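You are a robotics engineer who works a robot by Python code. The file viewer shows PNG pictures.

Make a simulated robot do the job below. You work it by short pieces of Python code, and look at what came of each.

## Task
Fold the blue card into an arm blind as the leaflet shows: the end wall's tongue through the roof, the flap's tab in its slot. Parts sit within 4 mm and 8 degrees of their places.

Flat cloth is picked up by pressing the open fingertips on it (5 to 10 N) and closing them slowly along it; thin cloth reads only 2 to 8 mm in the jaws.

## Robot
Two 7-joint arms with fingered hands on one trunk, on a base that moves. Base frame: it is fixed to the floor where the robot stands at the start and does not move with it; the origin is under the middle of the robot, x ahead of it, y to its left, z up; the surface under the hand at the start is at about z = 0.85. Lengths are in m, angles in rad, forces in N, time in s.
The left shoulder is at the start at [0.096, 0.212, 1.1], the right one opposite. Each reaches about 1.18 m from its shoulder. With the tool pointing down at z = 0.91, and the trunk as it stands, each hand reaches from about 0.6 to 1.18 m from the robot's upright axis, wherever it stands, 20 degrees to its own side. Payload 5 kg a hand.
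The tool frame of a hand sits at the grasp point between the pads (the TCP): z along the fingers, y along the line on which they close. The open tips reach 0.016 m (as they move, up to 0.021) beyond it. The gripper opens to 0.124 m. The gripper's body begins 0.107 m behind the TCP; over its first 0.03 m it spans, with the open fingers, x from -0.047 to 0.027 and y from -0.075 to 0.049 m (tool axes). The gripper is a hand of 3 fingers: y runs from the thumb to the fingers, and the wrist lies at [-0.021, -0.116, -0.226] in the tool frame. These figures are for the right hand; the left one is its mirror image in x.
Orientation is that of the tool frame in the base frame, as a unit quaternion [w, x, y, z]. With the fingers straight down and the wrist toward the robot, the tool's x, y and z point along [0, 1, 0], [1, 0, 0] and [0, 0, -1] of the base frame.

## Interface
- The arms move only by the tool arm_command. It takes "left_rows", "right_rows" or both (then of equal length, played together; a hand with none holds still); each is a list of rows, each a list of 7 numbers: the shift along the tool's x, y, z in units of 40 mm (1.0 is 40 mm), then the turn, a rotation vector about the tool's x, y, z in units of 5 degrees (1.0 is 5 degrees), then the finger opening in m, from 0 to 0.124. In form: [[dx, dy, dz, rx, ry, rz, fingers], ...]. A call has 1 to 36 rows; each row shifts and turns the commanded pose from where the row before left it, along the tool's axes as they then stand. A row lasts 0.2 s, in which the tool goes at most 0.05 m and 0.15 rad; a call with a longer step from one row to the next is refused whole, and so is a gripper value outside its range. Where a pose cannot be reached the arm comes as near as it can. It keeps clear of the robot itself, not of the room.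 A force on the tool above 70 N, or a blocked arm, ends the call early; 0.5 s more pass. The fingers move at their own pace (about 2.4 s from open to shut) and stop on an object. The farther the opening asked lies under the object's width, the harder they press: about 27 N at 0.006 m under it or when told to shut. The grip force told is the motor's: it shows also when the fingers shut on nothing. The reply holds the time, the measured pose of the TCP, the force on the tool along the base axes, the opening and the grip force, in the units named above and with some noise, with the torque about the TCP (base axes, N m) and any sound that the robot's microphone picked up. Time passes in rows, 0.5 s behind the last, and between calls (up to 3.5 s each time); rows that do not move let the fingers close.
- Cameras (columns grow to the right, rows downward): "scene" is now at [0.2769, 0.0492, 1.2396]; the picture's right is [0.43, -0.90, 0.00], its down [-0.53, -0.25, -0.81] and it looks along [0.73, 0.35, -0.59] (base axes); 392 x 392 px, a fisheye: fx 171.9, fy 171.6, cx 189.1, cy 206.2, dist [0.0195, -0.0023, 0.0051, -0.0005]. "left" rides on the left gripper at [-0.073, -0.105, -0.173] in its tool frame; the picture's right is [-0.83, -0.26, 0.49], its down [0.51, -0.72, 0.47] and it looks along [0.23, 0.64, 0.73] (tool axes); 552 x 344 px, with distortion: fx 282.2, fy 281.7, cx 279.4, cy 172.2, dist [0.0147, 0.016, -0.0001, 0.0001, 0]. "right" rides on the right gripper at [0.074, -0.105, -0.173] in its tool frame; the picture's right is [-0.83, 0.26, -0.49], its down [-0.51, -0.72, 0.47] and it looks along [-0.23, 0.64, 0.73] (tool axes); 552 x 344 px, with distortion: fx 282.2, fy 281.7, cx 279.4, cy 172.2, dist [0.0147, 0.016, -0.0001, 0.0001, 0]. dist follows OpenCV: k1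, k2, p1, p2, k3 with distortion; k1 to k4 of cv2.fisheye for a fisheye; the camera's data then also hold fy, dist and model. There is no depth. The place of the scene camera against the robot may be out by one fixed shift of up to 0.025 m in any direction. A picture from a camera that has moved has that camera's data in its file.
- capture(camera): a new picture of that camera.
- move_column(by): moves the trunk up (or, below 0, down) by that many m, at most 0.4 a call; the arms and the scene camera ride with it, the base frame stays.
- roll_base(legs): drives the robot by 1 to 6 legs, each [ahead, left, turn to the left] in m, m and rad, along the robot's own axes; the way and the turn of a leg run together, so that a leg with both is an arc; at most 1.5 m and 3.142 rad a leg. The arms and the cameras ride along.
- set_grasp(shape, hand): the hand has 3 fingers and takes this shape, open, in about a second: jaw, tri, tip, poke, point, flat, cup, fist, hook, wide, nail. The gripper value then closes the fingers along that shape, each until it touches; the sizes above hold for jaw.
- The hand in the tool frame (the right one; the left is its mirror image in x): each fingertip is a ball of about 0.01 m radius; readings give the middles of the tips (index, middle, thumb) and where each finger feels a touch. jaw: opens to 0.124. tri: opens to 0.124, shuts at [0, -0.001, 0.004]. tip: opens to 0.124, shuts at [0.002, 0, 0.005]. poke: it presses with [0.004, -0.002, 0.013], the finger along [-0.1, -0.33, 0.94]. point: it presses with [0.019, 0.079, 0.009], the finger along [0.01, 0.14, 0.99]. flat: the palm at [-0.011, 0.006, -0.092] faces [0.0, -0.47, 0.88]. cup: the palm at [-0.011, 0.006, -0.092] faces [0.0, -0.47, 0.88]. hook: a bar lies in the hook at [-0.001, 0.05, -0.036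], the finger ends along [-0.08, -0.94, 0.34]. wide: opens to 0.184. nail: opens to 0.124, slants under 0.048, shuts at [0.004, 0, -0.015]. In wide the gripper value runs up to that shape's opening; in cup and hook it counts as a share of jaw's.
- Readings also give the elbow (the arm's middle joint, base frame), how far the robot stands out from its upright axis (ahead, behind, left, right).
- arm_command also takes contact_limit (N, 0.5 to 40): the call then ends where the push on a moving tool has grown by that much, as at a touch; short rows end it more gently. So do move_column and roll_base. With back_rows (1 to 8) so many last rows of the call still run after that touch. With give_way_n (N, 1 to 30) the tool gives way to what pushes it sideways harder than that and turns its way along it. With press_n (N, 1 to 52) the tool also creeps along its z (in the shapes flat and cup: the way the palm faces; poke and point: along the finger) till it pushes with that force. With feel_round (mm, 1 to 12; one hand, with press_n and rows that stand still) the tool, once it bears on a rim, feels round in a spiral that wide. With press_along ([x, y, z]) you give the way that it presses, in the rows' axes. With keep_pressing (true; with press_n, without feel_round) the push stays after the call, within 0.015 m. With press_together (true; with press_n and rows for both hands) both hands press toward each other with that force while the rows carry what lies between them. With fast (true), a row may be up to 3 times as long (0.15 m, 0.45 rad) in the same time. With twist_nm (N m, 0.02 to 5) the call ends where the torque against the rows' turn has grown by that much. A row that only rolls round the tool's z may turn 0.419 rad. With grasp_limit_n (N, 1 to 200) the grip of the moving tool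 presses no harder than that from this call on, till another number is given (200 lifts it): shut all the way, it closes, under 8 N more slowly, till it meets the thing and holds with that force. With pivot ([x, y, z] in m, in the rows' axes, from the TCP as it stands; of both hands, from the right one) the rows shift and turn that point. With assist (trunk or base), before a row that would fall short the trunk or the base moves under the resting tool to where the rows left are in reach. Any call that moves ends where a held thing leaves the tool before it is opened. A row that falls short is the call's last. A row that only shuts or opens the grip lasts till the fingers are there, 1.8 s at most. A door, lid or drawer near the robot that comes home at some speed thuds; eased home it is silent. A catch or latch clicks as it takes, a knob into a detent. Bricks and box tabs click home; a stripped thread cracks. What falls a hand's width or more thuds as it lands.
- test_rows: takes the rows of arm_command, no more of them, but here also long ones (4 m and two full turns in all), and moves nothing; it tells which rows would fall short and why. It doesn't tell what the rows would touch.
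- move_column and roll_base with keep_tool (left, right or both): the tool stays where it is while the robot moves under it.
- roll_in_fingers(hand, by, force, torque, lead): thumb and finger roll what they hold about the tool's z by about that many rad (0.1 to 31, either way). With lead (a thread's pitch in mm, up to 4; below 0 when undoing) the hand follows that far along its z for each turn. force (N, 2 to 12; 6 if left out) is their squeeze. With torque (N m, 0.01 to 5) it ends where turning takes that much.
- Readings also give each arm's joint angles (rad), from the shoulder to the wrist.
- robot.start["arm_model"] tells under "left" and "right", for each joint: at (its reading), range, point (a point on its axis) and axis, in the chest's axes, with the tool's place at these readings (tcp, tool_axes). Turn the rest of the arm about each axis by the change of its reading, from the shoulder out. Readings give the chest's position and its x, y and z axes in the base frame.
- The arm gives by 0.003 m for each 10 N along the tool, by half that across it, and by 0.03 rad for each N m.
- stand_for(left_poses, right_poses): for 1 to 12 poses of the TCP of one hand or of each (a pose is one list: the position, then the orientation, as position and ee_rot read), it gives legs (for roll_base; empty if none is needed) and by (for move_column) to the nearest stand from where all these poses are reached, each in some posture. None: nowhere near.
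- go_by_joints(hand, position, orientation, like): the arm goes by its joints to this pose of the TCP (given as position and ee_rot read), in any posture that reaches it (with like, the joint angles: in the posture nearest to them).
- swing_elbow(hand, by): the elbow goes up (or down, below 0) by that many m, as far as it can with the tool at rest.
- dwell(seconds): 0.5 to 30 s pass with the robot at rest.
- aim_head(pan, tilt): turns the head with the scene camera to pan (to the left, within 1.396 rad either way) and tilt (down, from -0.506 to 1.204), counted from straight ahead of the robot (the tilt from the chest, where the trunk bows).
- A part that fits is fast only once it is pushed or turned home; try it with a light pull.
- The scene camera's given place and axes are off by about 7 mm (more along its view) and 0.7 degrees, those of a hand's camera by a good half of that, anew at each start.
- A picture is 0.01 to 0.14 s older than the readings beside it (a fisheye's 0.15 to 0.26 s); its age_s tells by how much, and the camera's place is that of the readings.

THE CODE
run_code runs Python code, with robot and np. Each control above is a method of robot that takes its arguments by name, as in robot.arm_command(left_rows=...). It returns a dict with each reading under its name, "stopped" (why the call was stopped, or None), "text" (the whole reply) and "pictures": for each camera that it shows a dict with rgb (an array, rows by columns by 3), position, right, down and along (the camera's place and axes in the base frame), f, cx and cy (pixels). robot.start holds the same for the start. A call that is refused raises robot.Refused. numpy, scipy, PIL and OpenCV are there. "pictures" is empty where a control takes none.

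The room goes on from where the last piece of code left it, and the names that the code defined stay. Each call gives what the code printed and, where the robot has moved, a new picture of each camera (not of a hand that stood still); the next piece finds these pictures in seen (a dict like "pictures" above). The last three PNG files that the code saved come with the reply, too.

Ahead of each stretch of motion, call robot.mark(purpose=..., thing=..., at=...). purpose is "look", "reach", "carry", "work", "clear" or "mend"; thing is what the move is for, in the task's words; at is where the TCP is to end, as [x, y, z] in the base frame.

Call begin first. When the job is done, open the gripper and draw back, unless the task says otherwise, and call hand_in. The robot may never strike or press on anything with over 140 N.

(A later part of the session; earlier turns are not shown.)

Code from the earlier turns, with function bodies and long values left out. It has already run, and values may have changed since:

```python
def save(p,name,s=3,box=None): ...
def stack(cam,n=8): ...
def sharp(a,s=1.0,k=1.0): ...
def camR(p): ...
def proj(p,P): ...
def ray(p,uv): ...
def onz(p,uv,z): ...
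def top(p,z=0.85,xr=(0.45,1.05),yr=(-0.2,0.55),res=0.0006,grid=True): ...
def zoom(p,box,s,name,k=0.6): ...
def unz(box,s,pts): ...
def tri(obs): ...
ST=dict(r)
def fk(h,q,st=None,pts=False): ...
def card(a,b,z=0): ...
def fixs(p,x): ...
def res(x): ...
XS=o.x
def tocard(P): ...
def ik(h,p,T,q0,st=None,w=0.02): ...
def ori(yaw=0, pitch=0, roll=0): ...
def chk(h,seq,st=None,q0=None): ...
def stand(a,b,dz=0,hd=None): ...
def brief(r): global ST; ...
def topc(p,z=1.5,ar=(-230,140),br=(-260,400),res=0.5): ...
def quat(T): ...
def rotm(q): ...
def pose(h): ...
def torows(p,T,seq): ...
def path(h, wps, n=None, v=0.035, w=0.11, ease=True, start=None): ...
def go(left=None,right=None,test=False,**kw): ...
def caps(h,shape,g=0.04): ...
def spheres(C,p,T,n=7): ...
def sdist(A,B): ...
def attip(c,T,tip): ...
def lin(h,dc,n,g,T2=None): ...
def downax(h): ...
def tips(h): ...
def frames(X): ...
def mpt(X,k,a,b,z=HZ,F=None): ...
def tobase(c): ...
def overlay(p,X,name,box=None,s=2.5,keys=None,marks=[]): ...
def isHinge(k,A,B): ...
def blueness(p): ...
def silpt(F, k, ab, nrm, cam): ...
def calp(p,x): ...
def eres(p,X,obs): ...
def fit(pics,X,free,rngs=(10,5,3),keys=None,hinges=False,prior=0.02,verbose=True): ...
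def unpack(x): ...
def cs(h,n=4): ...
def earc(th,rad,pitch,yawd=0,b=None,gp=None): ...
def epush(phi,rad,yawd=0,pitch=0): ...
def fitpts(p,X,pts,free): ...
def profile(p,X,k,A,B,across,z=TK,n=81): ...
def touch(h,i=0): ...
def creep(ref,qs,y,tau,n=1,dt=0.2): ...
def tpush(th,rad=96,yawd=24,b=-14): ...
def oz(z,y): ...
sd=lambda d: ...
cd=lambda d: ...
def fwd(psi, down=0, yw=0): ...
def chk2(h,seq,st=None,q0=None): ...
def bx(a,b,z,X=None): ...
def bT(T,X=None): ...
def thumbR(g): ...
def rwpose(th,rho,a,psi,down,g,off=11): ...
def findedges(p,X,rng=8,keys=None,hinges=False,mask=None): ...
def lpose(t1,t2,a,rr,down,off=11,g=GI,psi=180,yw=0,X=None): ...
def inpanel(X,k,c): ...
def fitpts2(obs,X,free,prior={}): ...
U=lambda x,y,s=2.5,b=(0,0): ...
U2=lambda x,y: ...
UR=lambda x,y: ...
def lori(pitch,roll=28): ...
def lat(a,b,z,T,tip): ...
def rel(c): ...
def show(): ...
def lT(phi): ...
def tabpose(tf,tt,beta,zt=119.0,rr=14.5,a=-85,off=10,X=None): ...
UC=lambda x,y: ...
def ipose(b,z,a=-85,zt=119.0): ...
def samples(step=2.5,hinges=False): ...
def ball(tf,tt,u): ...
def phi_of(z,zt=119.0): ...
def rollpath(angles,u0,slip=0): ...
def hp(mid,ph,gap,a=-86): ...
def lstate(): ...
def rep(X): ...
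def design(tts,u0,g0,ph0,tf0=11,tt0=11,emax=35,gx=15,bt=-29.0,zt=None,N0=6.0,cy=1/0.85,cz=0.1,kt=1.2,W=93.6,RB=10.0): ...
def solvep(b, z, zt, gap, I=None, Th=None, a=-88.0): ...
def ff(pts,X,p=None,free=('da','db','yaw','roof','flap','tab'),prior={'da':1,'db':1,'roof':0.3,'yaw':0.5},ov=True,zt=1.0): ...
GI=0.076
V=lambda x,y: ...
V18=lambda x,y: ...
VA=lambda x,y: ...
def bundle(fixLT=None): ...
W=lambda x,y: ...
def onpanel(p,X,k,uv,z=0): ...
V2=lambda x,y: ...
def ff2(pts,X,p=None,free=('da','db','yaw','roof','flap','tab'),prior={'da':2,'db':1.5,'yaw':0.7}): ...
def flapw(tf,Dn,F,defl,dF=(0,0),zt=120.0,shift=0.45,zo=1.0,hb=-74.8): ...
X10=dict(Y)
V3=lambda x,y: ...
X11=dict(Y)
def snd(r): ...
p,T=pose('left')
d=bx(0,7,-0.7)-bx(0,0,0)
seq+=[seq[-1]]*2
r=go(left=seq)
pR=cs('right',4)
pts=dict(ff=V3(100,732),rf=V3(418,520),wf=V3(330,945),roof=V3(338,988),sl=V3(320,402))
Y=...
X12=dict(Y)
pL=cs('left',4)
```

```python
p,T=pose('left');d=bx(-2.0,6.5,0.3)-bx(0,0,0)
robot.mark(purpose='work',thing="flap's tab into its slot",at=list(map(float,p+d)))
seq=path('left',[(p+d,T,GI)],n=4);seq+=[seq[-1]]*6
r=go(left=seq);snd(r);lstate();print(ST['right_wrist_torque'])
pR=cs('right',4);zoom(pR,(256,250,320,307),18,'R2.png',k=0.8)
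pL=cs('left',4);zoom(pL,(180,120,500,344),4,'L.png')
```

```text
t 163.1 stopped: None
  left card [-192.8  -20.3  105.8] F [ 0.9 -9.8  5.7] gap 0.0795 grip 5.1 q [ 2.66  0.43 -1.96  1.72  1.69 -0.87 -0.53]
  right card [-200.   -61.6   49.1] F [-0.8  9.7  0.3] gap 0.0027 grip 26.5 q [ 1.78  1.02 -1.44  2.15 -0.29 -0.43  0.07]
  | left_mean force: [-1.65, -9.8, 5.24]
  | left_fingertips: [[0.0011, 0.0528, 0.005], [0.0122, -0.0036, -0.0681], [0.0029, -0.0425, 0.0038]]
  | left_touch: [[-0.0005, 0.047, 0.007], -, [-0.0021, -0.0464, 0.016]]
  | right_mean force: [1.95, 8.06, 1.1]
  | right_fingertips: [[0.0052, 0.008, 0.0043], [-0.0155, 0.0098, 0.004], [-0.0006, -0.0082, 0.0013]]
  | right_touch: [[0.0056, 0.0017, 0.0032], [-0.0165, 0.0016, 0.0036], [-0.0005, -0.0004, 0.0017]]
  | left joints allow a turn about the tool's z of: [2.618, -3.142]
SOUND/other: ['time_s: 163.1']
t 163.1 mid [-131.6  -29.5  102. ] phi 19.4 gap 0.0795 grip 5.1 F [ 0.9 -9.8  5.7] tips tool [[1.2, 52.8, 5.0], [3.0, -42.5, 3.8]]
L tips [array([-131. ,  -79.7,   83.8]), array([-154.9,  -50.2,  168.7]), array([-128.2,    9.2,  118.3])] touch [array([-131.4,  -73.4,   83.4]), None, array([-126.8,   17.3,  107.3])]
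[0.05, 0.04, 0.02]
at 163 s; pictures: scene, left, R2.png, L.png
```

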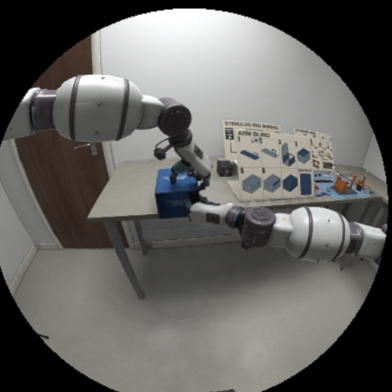

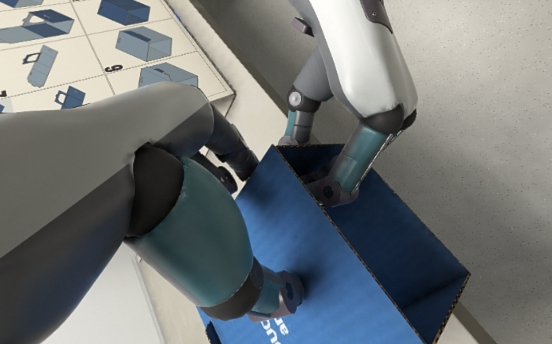

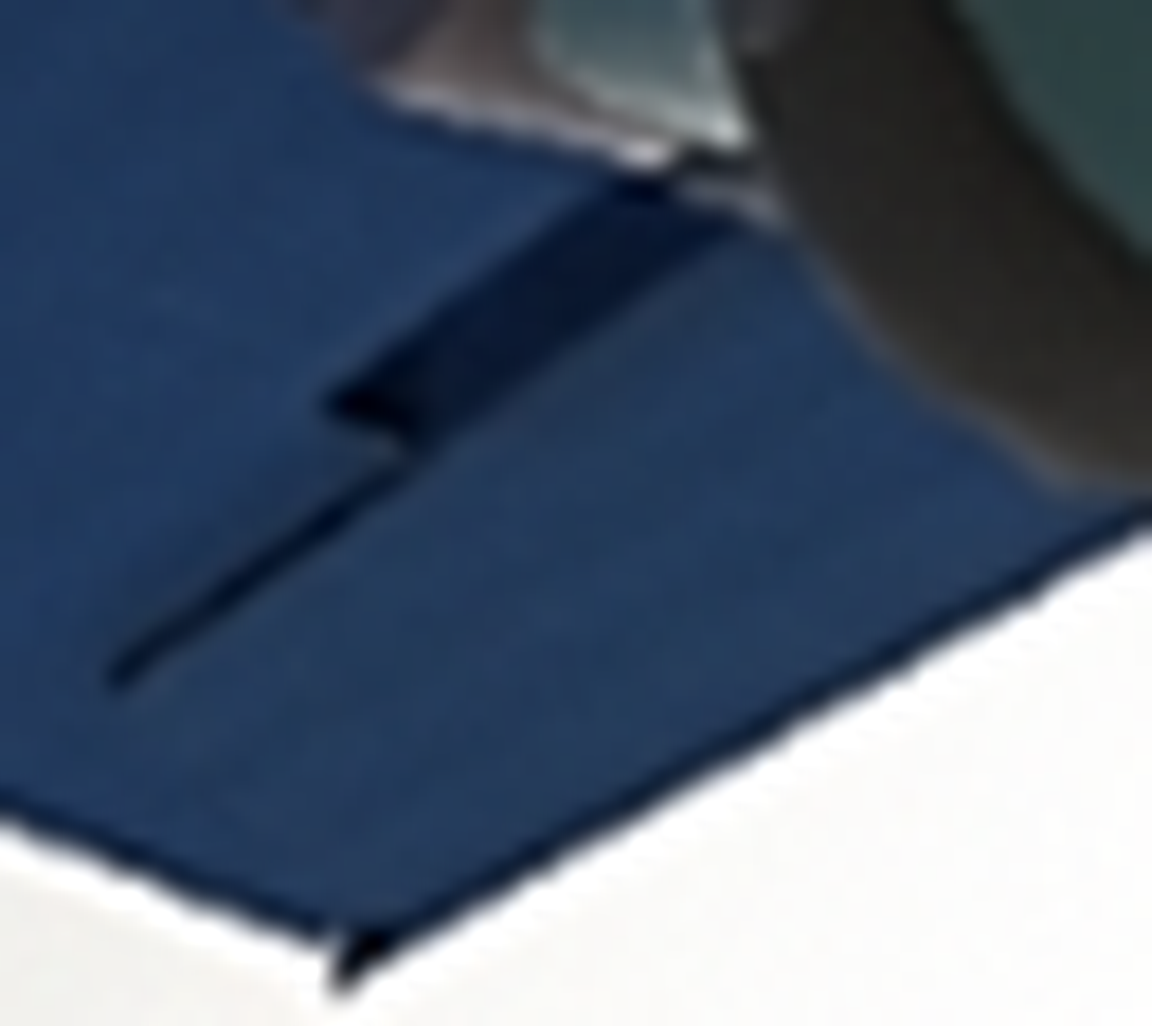

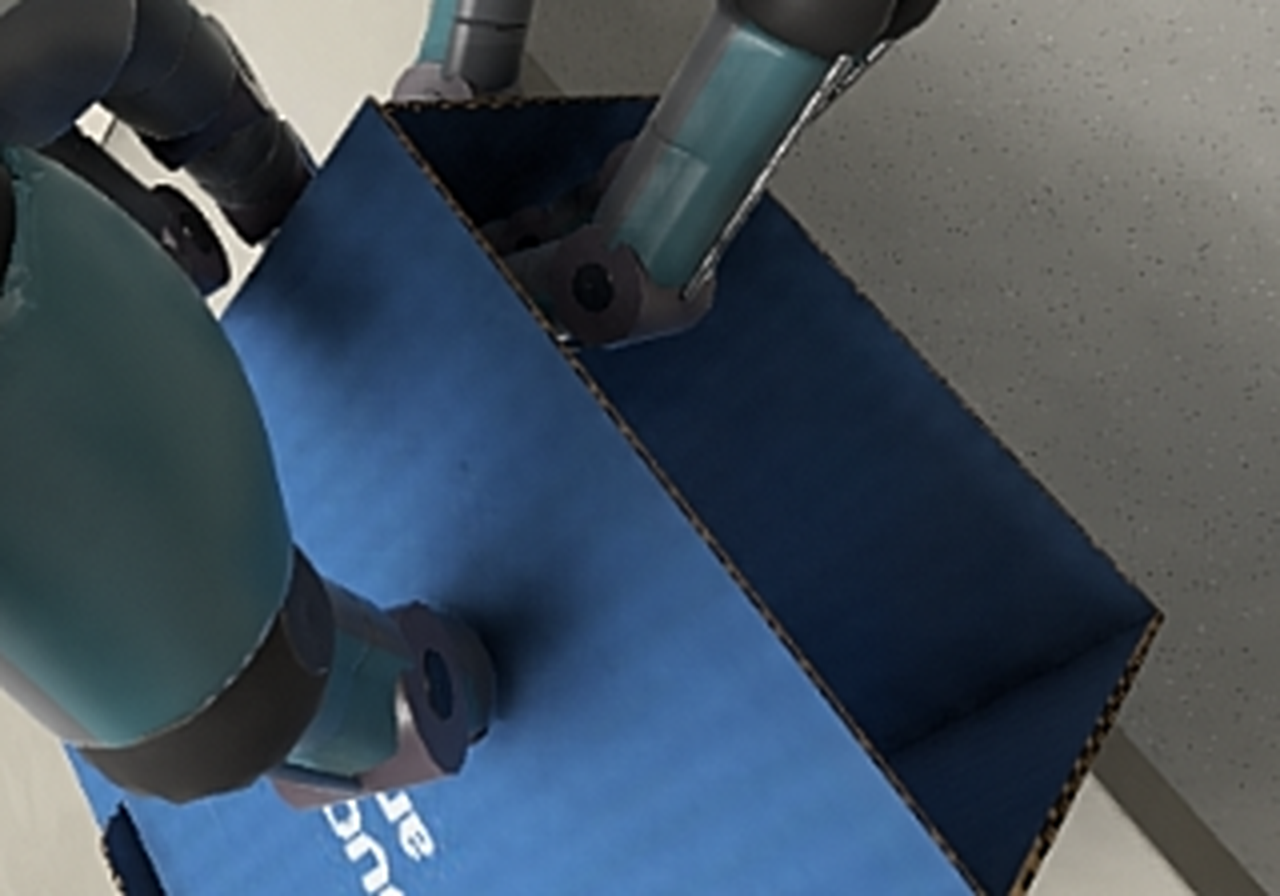

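```python
pts=dict(ff=V3(108,695),rf=V3(425,465),wf=V3(322,950),roof=V3(338,1000),sl=V3(320,405))
Y=ff2(pts,dict(X12,flap=90),free=('da','db','yaw','lw','roof','flap'),prior={'da':1.5,'db':3,'yaw':0.7,'lw':1.5,'roof':1.5});X13=dict(Y)
p,T=pose('left');D=lambda a,b,z:bx(a,b,z)-bx(0,0,0)
w1=(p+D(0,-10,2),T,0.09);w2=(p+D(0,-13,25),T,0.10);w3=(p+D(-25,15,95),lT(10),0.10)
robot.mark(purpose='clear',thing="arm blind",at=list(map(float,w3[0])))
seq=path('left',[w1],n=4);seq+=path('left',[w2,w3],n=7,start=(w1[0],w1[1]))
go(left=seq,test=True)
r=go(left=seq,grasp_limit_n=200);snd(r);lstate()
pR=cs('right',6);zoom(pR,(256,250,320,307),18,'R2.png',k=0.8)
pL=cs('left',4);zoom(pL,(0,0,552,344),2.3,'L.png')
pS=stack('scene',8);zoom(pS,(145,155,225,225),14,'S.png')
```

```text
{'da': -69.97, 'db': 8.16, 'yaw': 0.31, 'lw': 89.49, 'roof': 91.14, 'flap': 89.13} [ 0.  -0.2  0.4  0.3 -0.4  0.3 -0.6 -0.1 -0.4 -0.5 -0.6 -0.1  0.   0.1
 -0. ]
H1 [-100.2  -75.3  104.9]; H2 [-100.2  -75.4   75.4]; tip [-100.3  -61.3   76. ]; walltop [-100.3  -72.2  103.5]; 
every row is in reach
left fingertips at the last pose, as now bent (base frame): [[0.526, 0.012, 1.037], [0.515, 0.061, 1.114], [0.552, 0.102, 1.053]]
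t 165.9 stopped: None
  left card [-217.8   -2.1  197.3] F [ 1.  -0.2 -0.7] gap 0.0985 grip 0.1 q [ 2.66  0.58 -1.79  1.78  1.78 -0.9  -0.56]
  right card [-198.4  -65.1   46.2] F [-0.2  0.5 -0.6] gap 0.0025 grip 27.3 q [ 1.77  1.02 -1.44  2.15 -0.3  -0.43  0.07]
  | left_fingertips: [[-0.0002, 0.0587, 0.0051], [0.0118, -0.0038, -0.0564], [-0.0003, -0.0606, 0.0041]]
  | right_fingertips: [[0.0074, 0.0085, 0.0044], [-0.016, 0.0083, 0.0039], [0.0007, -0.0073, 0.0024]]
  | right_touch: [[0.0081, 0.002, 0.0035], [-0.0164, 0.0018, 0.0031], [0.0012, -0.0005, 0.0031]]
  | left joints allow a turn about the tool's z of: [2.793, -3.142]
SOUND/other: ['time_s: 165.9']
t 165.9 mid [-156.5  -13.   193.4] phi 9.0 gap 0.0985 grip 0.1 F [ 1.  -0.2 -0.7] tips tool [[-0.2, 58.7, 5.1], [-0.3, -60.6, 4.1]]
L tips [array([-156.4,  -71.3,  183. ]), array([-174. ,  -19.7,  252.5]), array([-156.3,   46.2,  203.7])] touch []
at 166 s; pictures: scene, right, left, R2.png, L.png, S.png
```

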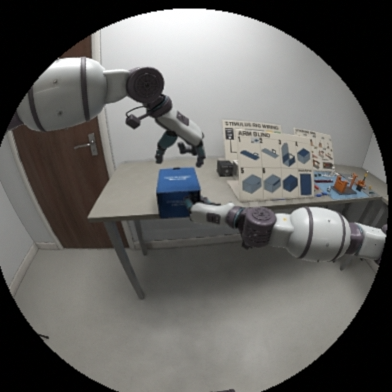

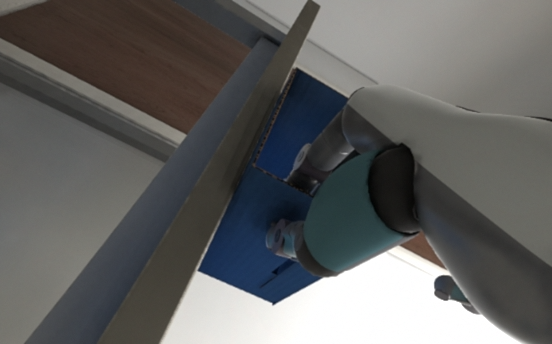

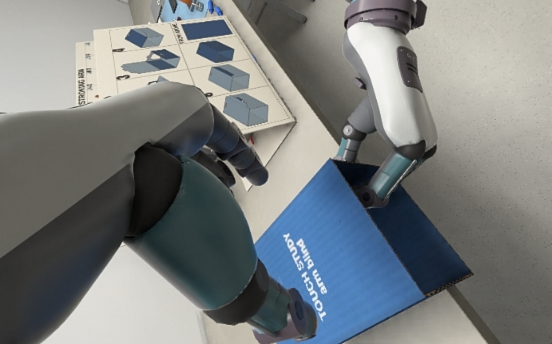

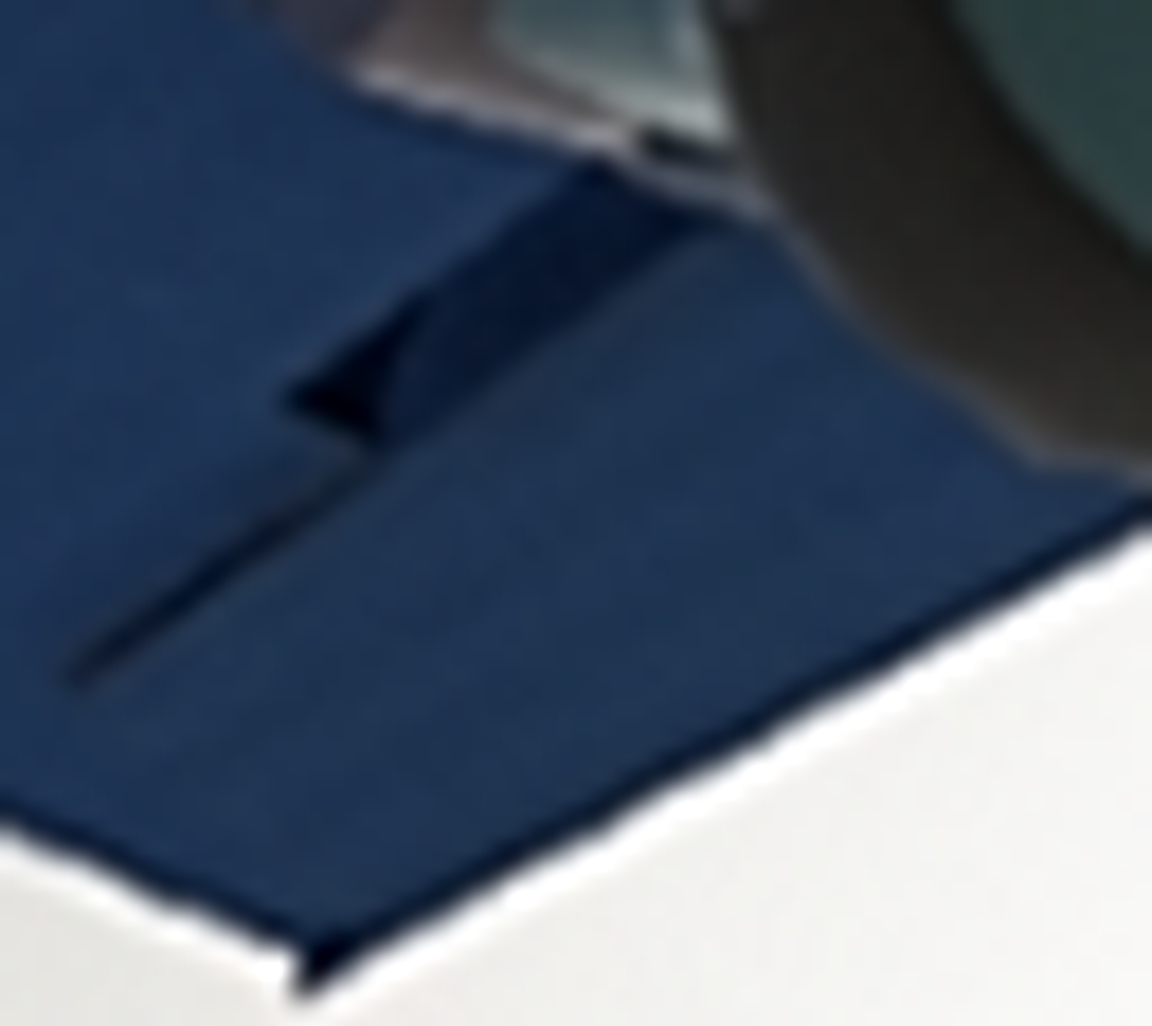

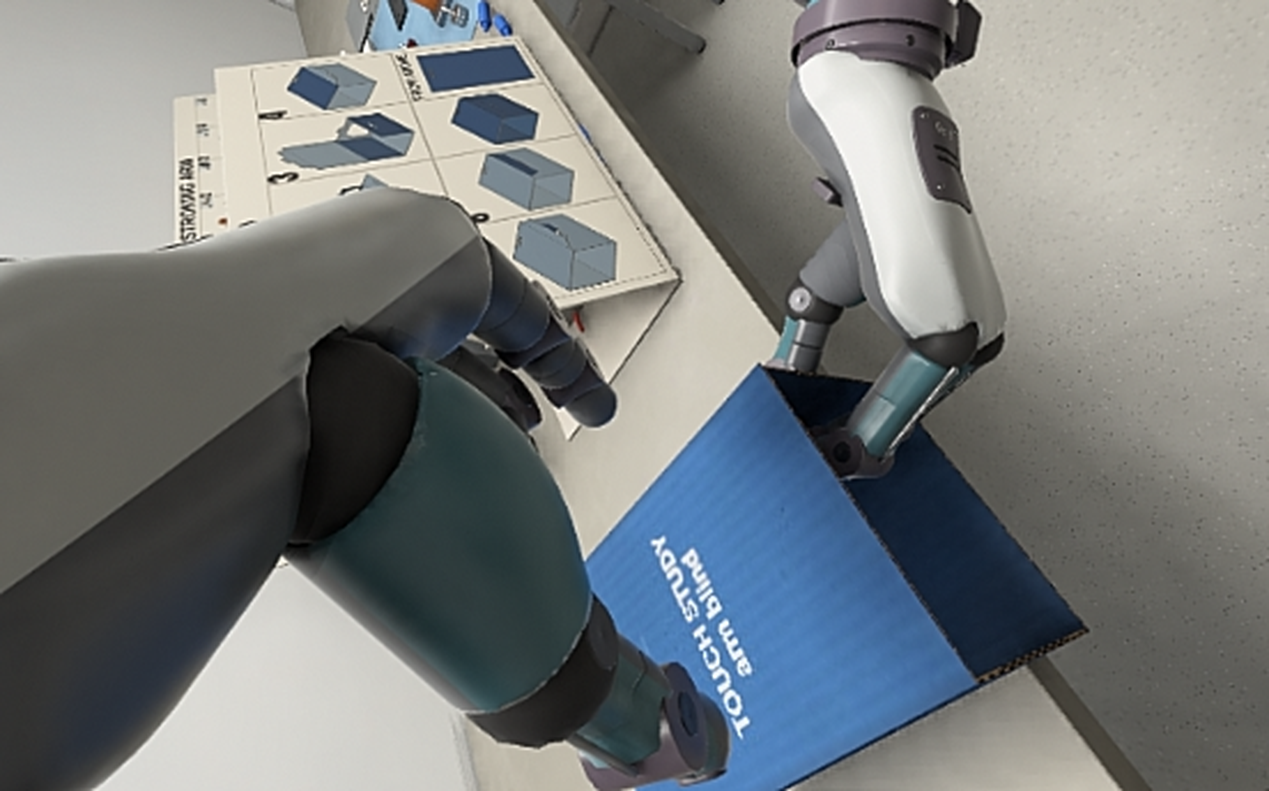

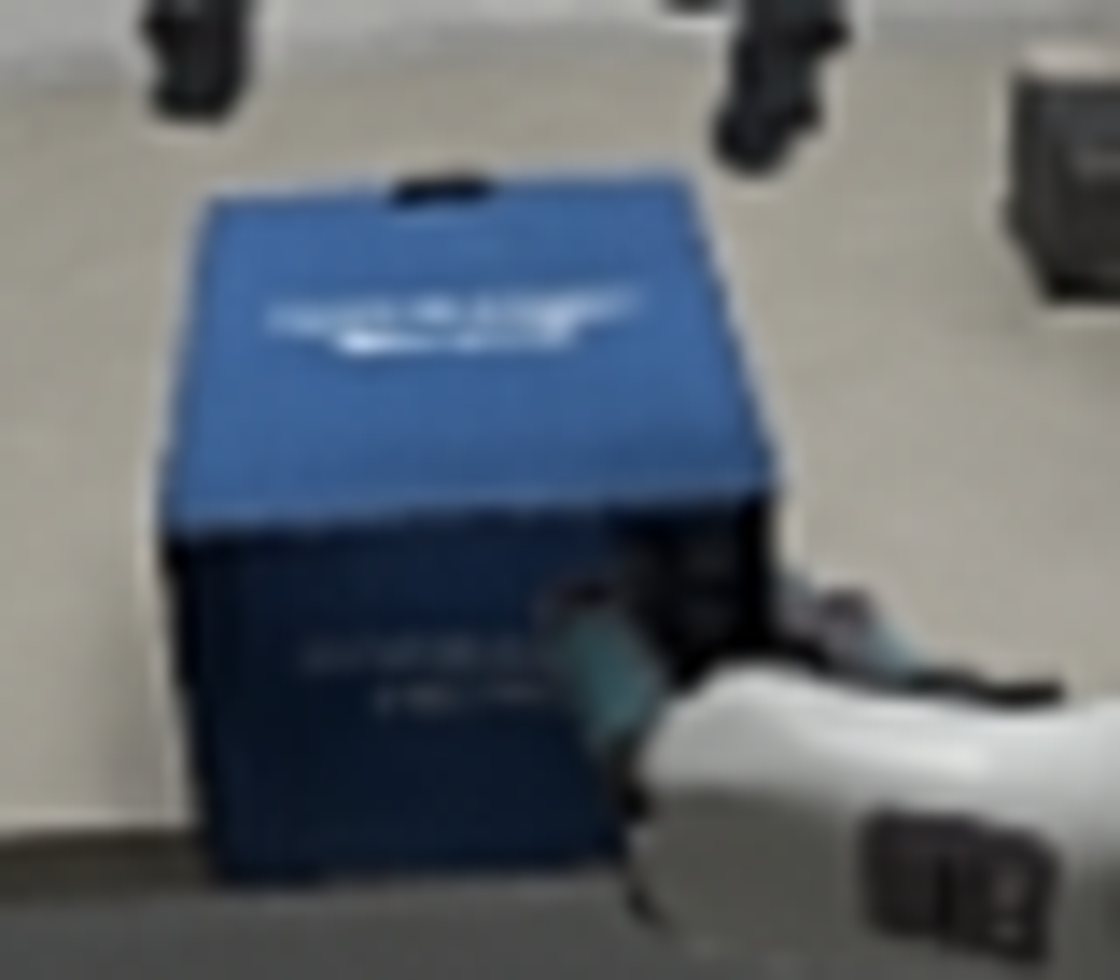

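```python
pts=dict(ff=V3(62,697),rf=V3(382,455),wf=V3(300,955),roof=V3(297,1005),sl=V3(280,400))
Y=ff2(pts,dict(X13,flap=90,da=-62),free=('da','db','yaw','lw','roof','flap'),prior={'da':2.5,'db':3,'yaw':1.0,'lw':1.5,'roof':1.5});X14=dict(Y)
# side edge of the tab as seen through the slot
for t in (82,86,90,94,98,102):
    Z=dict(Y,tab=t);print(t,[np.round((proj(pR,tobase(mpt(Z,'tab',*m)))-(256,250)+.5)*18) for m in [(-62.6,349.5,0),(-62.6,355,0),(-66.4,362.5,0)]])
zoom(pR,(265,255,305,285),28,'R2.png',k=0.8)
pSc=fixs(pS,XS)
Z=fit([pL],dict(Y),['da','db','yaw','lw','rw','roof'],rngs=(8,4,3),keys=['floor','rw','lw','roof'],prior=0.1)
overlay(pL,Z,'Lo.png',(230,130,500,344),4,keys=['floor','rw','lw','roof'])
overlay(pR,Y,'Ro.png',(180,50,400,320),4,keys=['floor','rw','lw','roof','flap'])
```

```text
{'da': -60.08, 'db': 8.63, 'yaw': -0.38, 'lw': 89.93, 'roof': 91.24, 'flap': 89.68} [ 0.5 -0.5  0.1  0.6 -0.3  0.1 -0.7 -0.2  0.6  0.1  0.4  0.1 -0.3  0.1
  0. ]
H1 [-91.2 -75.6 103.5]; H2 [-91.2 -75.2  74. ]; tip [-91.2 -61.1  74.9]; walltop [-91.2 -71.7 103.5]; 
82 [array([370., 452.]), array([383., 351.]), array([429., 195.])]
86 [array([370., 451.]), array([389., 352.]), array([444., 199.])]
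90 [array([370., 449.]), array([396., 354.]), array([459., 204.])]
94 [array([371., 448.]), array([402., 356.]), array([474., 211.])]
98 [array([371., 447.]), array([409., 358.]), array([488., 218.])]
102 [array([372., 446.]), array([415., 361.]), array([502., 226.])]
{'da': -57.51, 'db': 4.35, 'yaw': -0.81, 'lw': 94.3, 'rw': 86.23, 'roof': 85.51} n [151] med 0.06
at 166 s; pictures: R2.png, Lo.png, Ro.png
```

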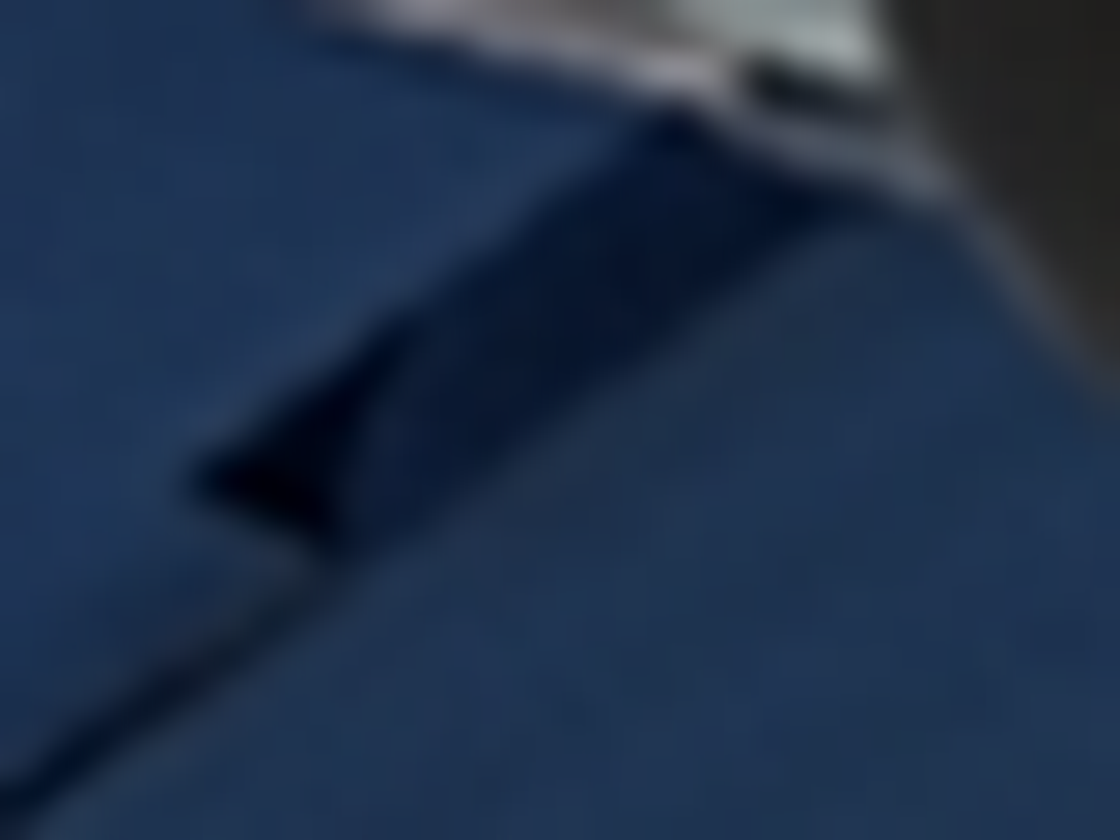

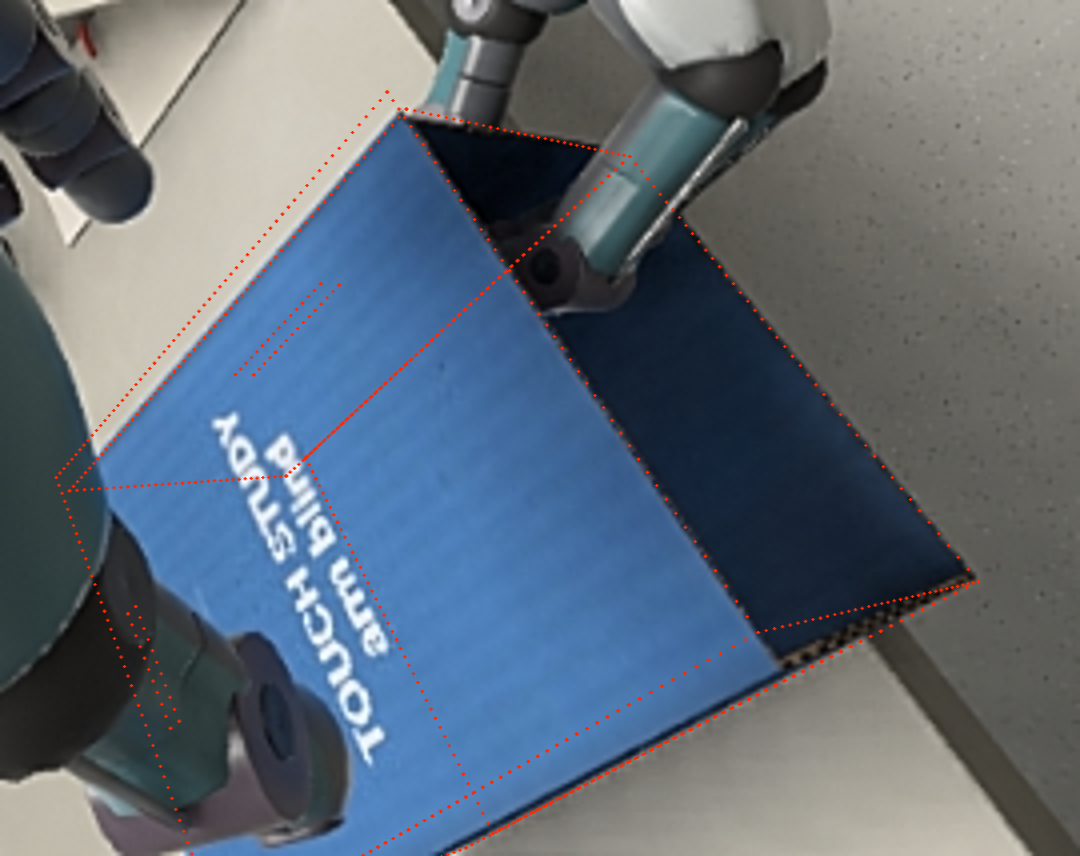

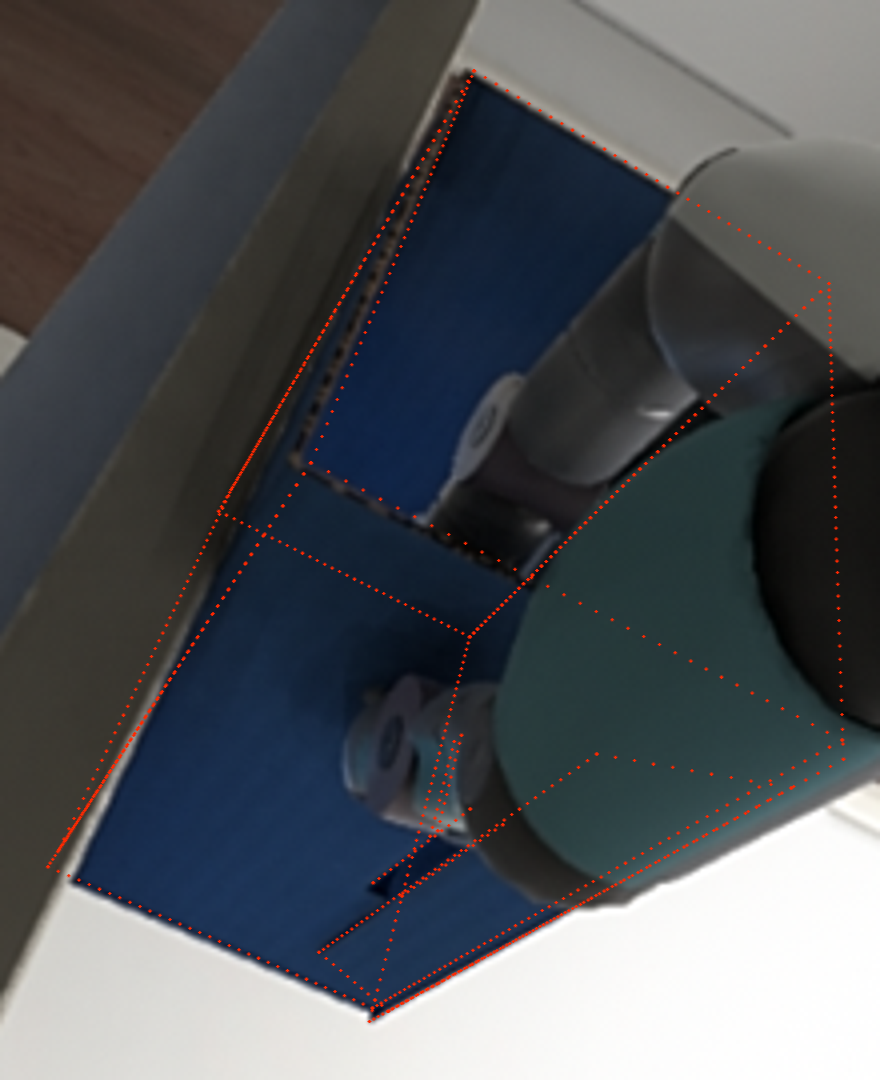

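```python
V4=lambda x,y:U(x,y,4,(230,130))
Z=fitpts2([(pL,('roof',-182,320,0),V4(400,111)),(pL,('roof',-182,175.5,0),V4(778,667)),(pL,('floor',-182,70,0),V4(976,578))]+[(pR,('floor',-182,-70,1),U(297,462,4,(180,50))),(pR,('floor',-182,70,1),U(468,72,4,(180,50))),(pR,('rw',12,-172.5,0),V3(300,955))],X14,['da','db','yaw','dz','lw','roof','rw'],prior={'dz':2})
p,T=pose('right');D=lambda a,b,z:bx(a,b,z)-bx(0,0,0)
p1_=p+D(60,0,0.3)
robot.mark(purpose='carry',thing="arm blind",at=list(map(float,p1_)))
seq=path('right',[(p1_,T,0.0)],n=8)
go(right=seq,test=True)
r=go(right=seq);snd(r)
p,T=pose('right')
p2_=p+D(-85,0,0);p3_=p+D(-150,-10,15)
robot.mark(purpose='clear',thing="arm blind",at=list(map(float,p3_)))
seq=[(p,T,0.036)]*3+path('right',[(p2_,T,0.036),(p3_,T,0.09)],n=9)
t=go(right=seq,test=True)
if r['stopped'] is None and 'every row is in reach' in t['text']:
    r=go(right=seq);snd(r)
pR=cs('right',6);zoom(pR,(0,0,552,344),2.3,'R.png')
pL=cs('left',4);zoom(pL,(0,0,552,344),2.3,'L.png')
pS=stack('scene',8);zoom(pS,(145,150,225,225),14,'S.png')
```

```text
{'da': -58.79, 'db': 4.08, 'yaw': -1.6, 'dz': -1.14, 'lw': 91.18, 'roof': 88.06, 'rw': 93.15} [ 0.3 -1.9  1.3  0.   2.3  1.2  0.6  1.8 -1.6  2.5 -0.8 -0.2 -0.3]
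every row is in reach
right fingertips at the last pose, as now bent (base frame): [[0.601, -0.013, 0.89], [0.604, -0.013, 0.914], [0.596, -0.028, 0.897]]
t 167.8 stopped: None
  left card [-218.    -1.7  197.4] F [-0.7  0.1  0. ] gap 0.0985 grip 0.0 q [ 2.66  0.58 -1.79  1.78  1.78 -0.9  -0.55]
  right card [-139.4  -64.8   47.4] F [0.2 0.1 2.4] gap 0.0025 grip 27.0 q [ 1.8   0.95 -1.43  2.   -0.26 -0.34  0.06]
  | left_fingertips: [[-0.0002, 0.0587, 0.0051], [0.0118, -0.0038, -0.0564], [-0.0003, -0.0606, 0.0041]]
  | right_fingertips: [[0.0096, 0.0089, 0.0038], [-0.016, 0.0083, 0.0039], [0.0021, -0.0078, 0.0021]]
  | right_touch: [[0.0112, 0.0005, 0.0038], [-0.0169, 0.0023, 0.0039], [0.0021, -0.0001, 0.0033]]
  | right joints allow a turn about the tool's z of: [1.745, -3.665]
SOUND/other: ['time_s: 167.8']
every row is in reach
right fingertips at the last pose, as now bent (base frame): [[0.454, 0.017, 0.903], [0.456, 0.018, 0.929], [0.449, 0.002, 0.911]]
t 172.8 stopped: None
  left card [-218.    -1.7  197.4] F [-0.5 -0.2 -0.3] gap 0.0985 grip 0.1 q [ 2.66  0.58 -1.79  1.78  1.78 -0.9  -0.55]
  right card [-287.5  -73.3   62.4] F [-0.1  0.3  0.2] gap 0.0872 grip 0.1 q [ 1.73  1.14 -1.44  2.38 -0.31 -0.54  0.06]
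  | left_fingertips: [[-0.0002, 0.0587, 0.0051], [0.0118, -0.0038, -0.0564], [-0.0003, -0.0606, 0.0041]]
  | right_fingertips: [[0.0093, 0.0536, 0.0058], [-0.0153, 0.054, 0.0054], [-0.0015, -0.0564, 0.0027]]
  | right joints allow a turn about the tool's z of: [4.712, -3.142]
SOUND/other: ['time_s: 172.8']
at 173 s; pictures: scene, right, R.png, L.png, S.png
```

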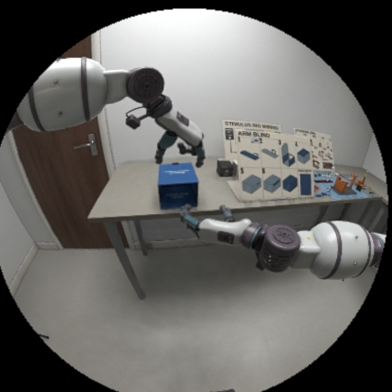

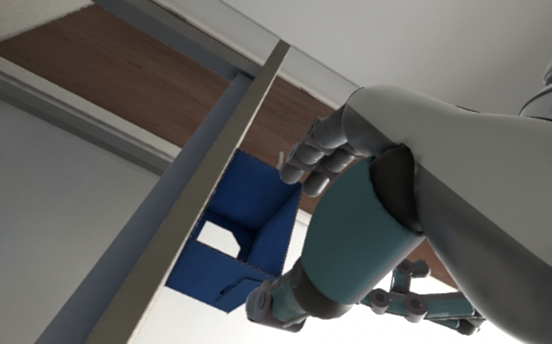

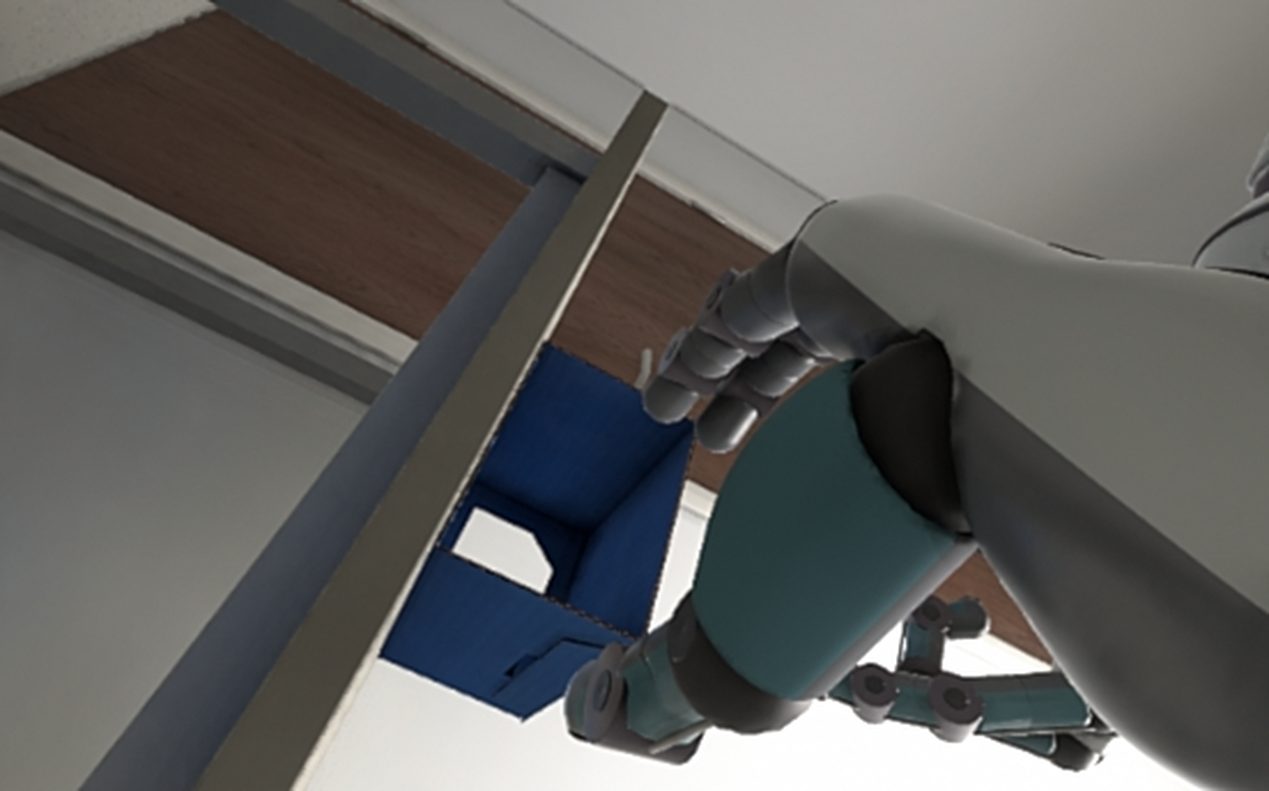

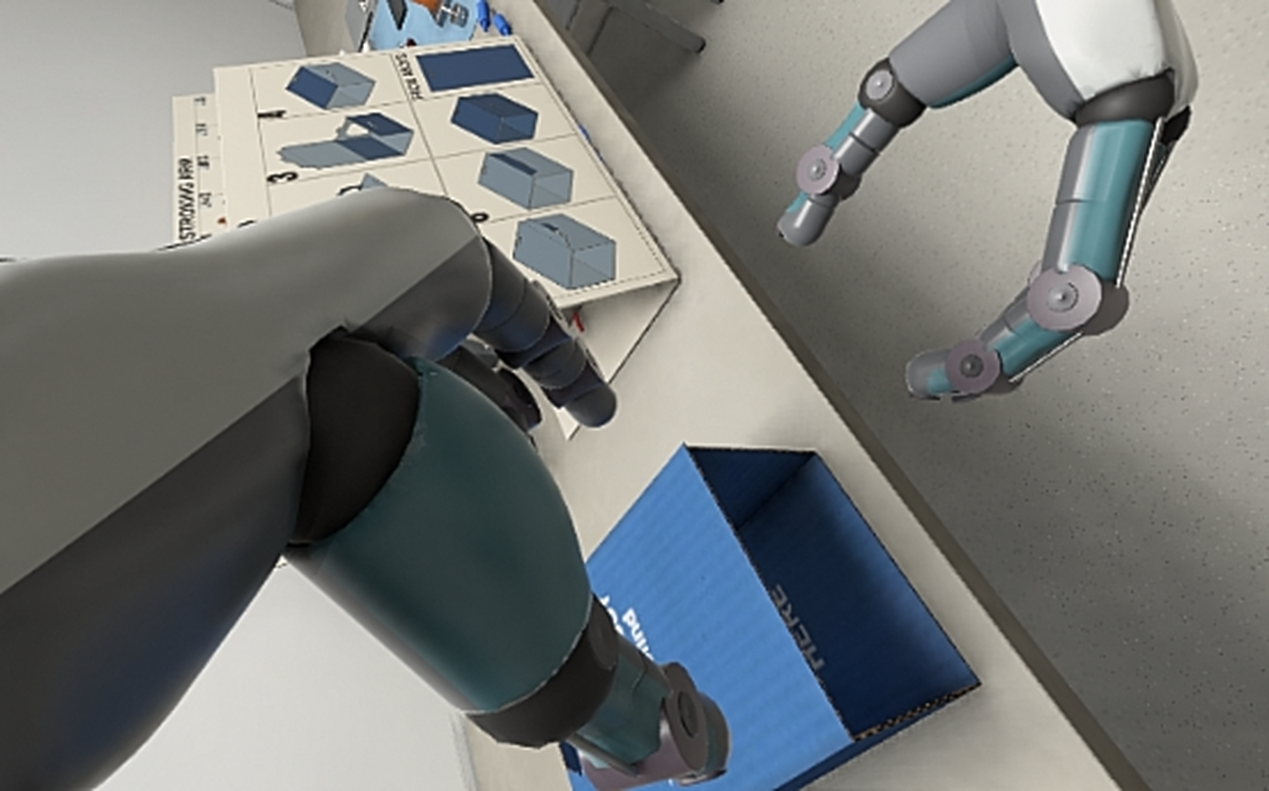

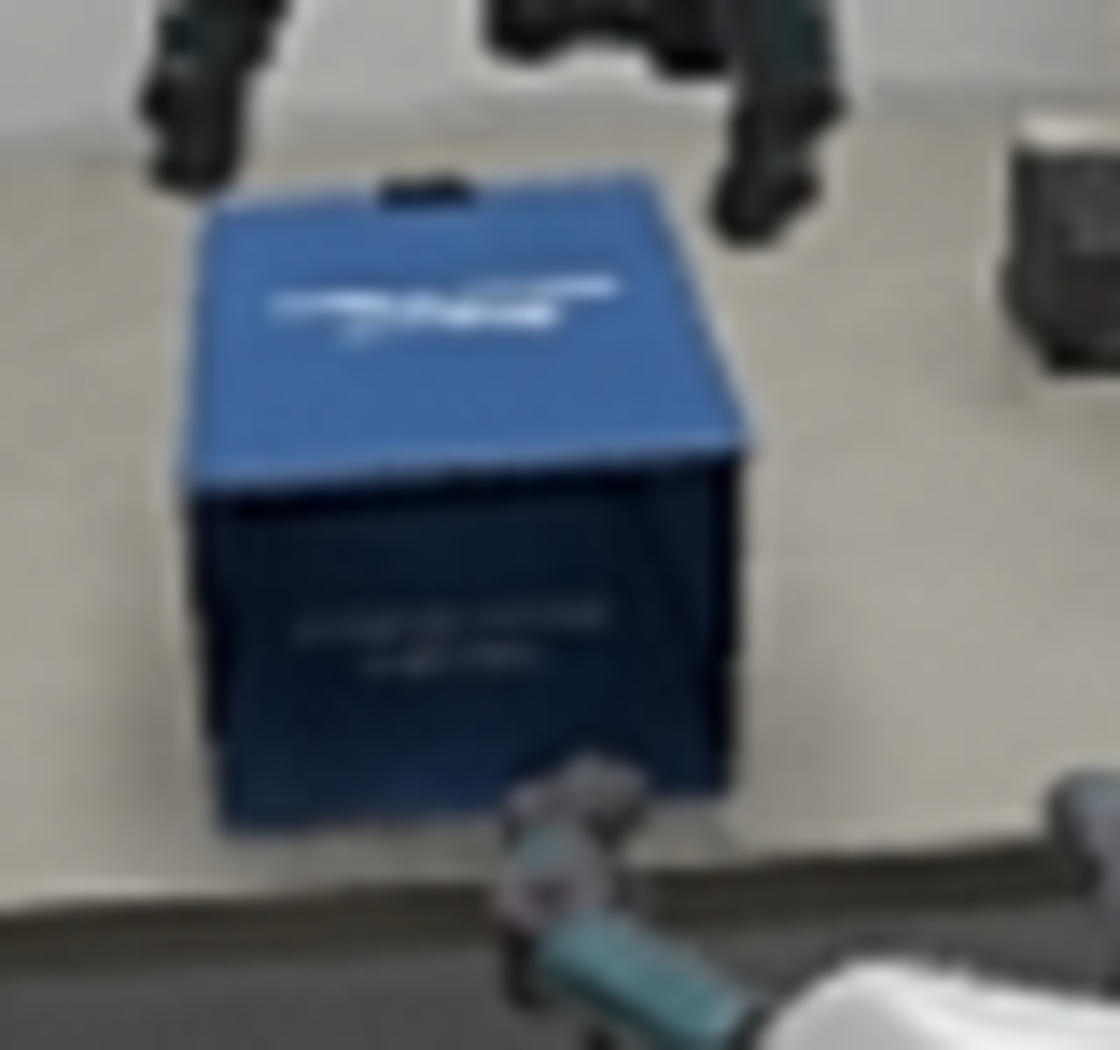

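```python
pR=cs('right',10);pL=cs('left',8)
zoom(pR,(155,140,315,320),6.5,'R.png',k=0.8)
zoom(pR,(205,265,285,320),15,'R2.png',k=0.8)
zoom(pL,(235,180,440,344),6,'L.png',k=0.8)
```

```text
at 173 s; pictures: R.png, R2.png, L.png
```

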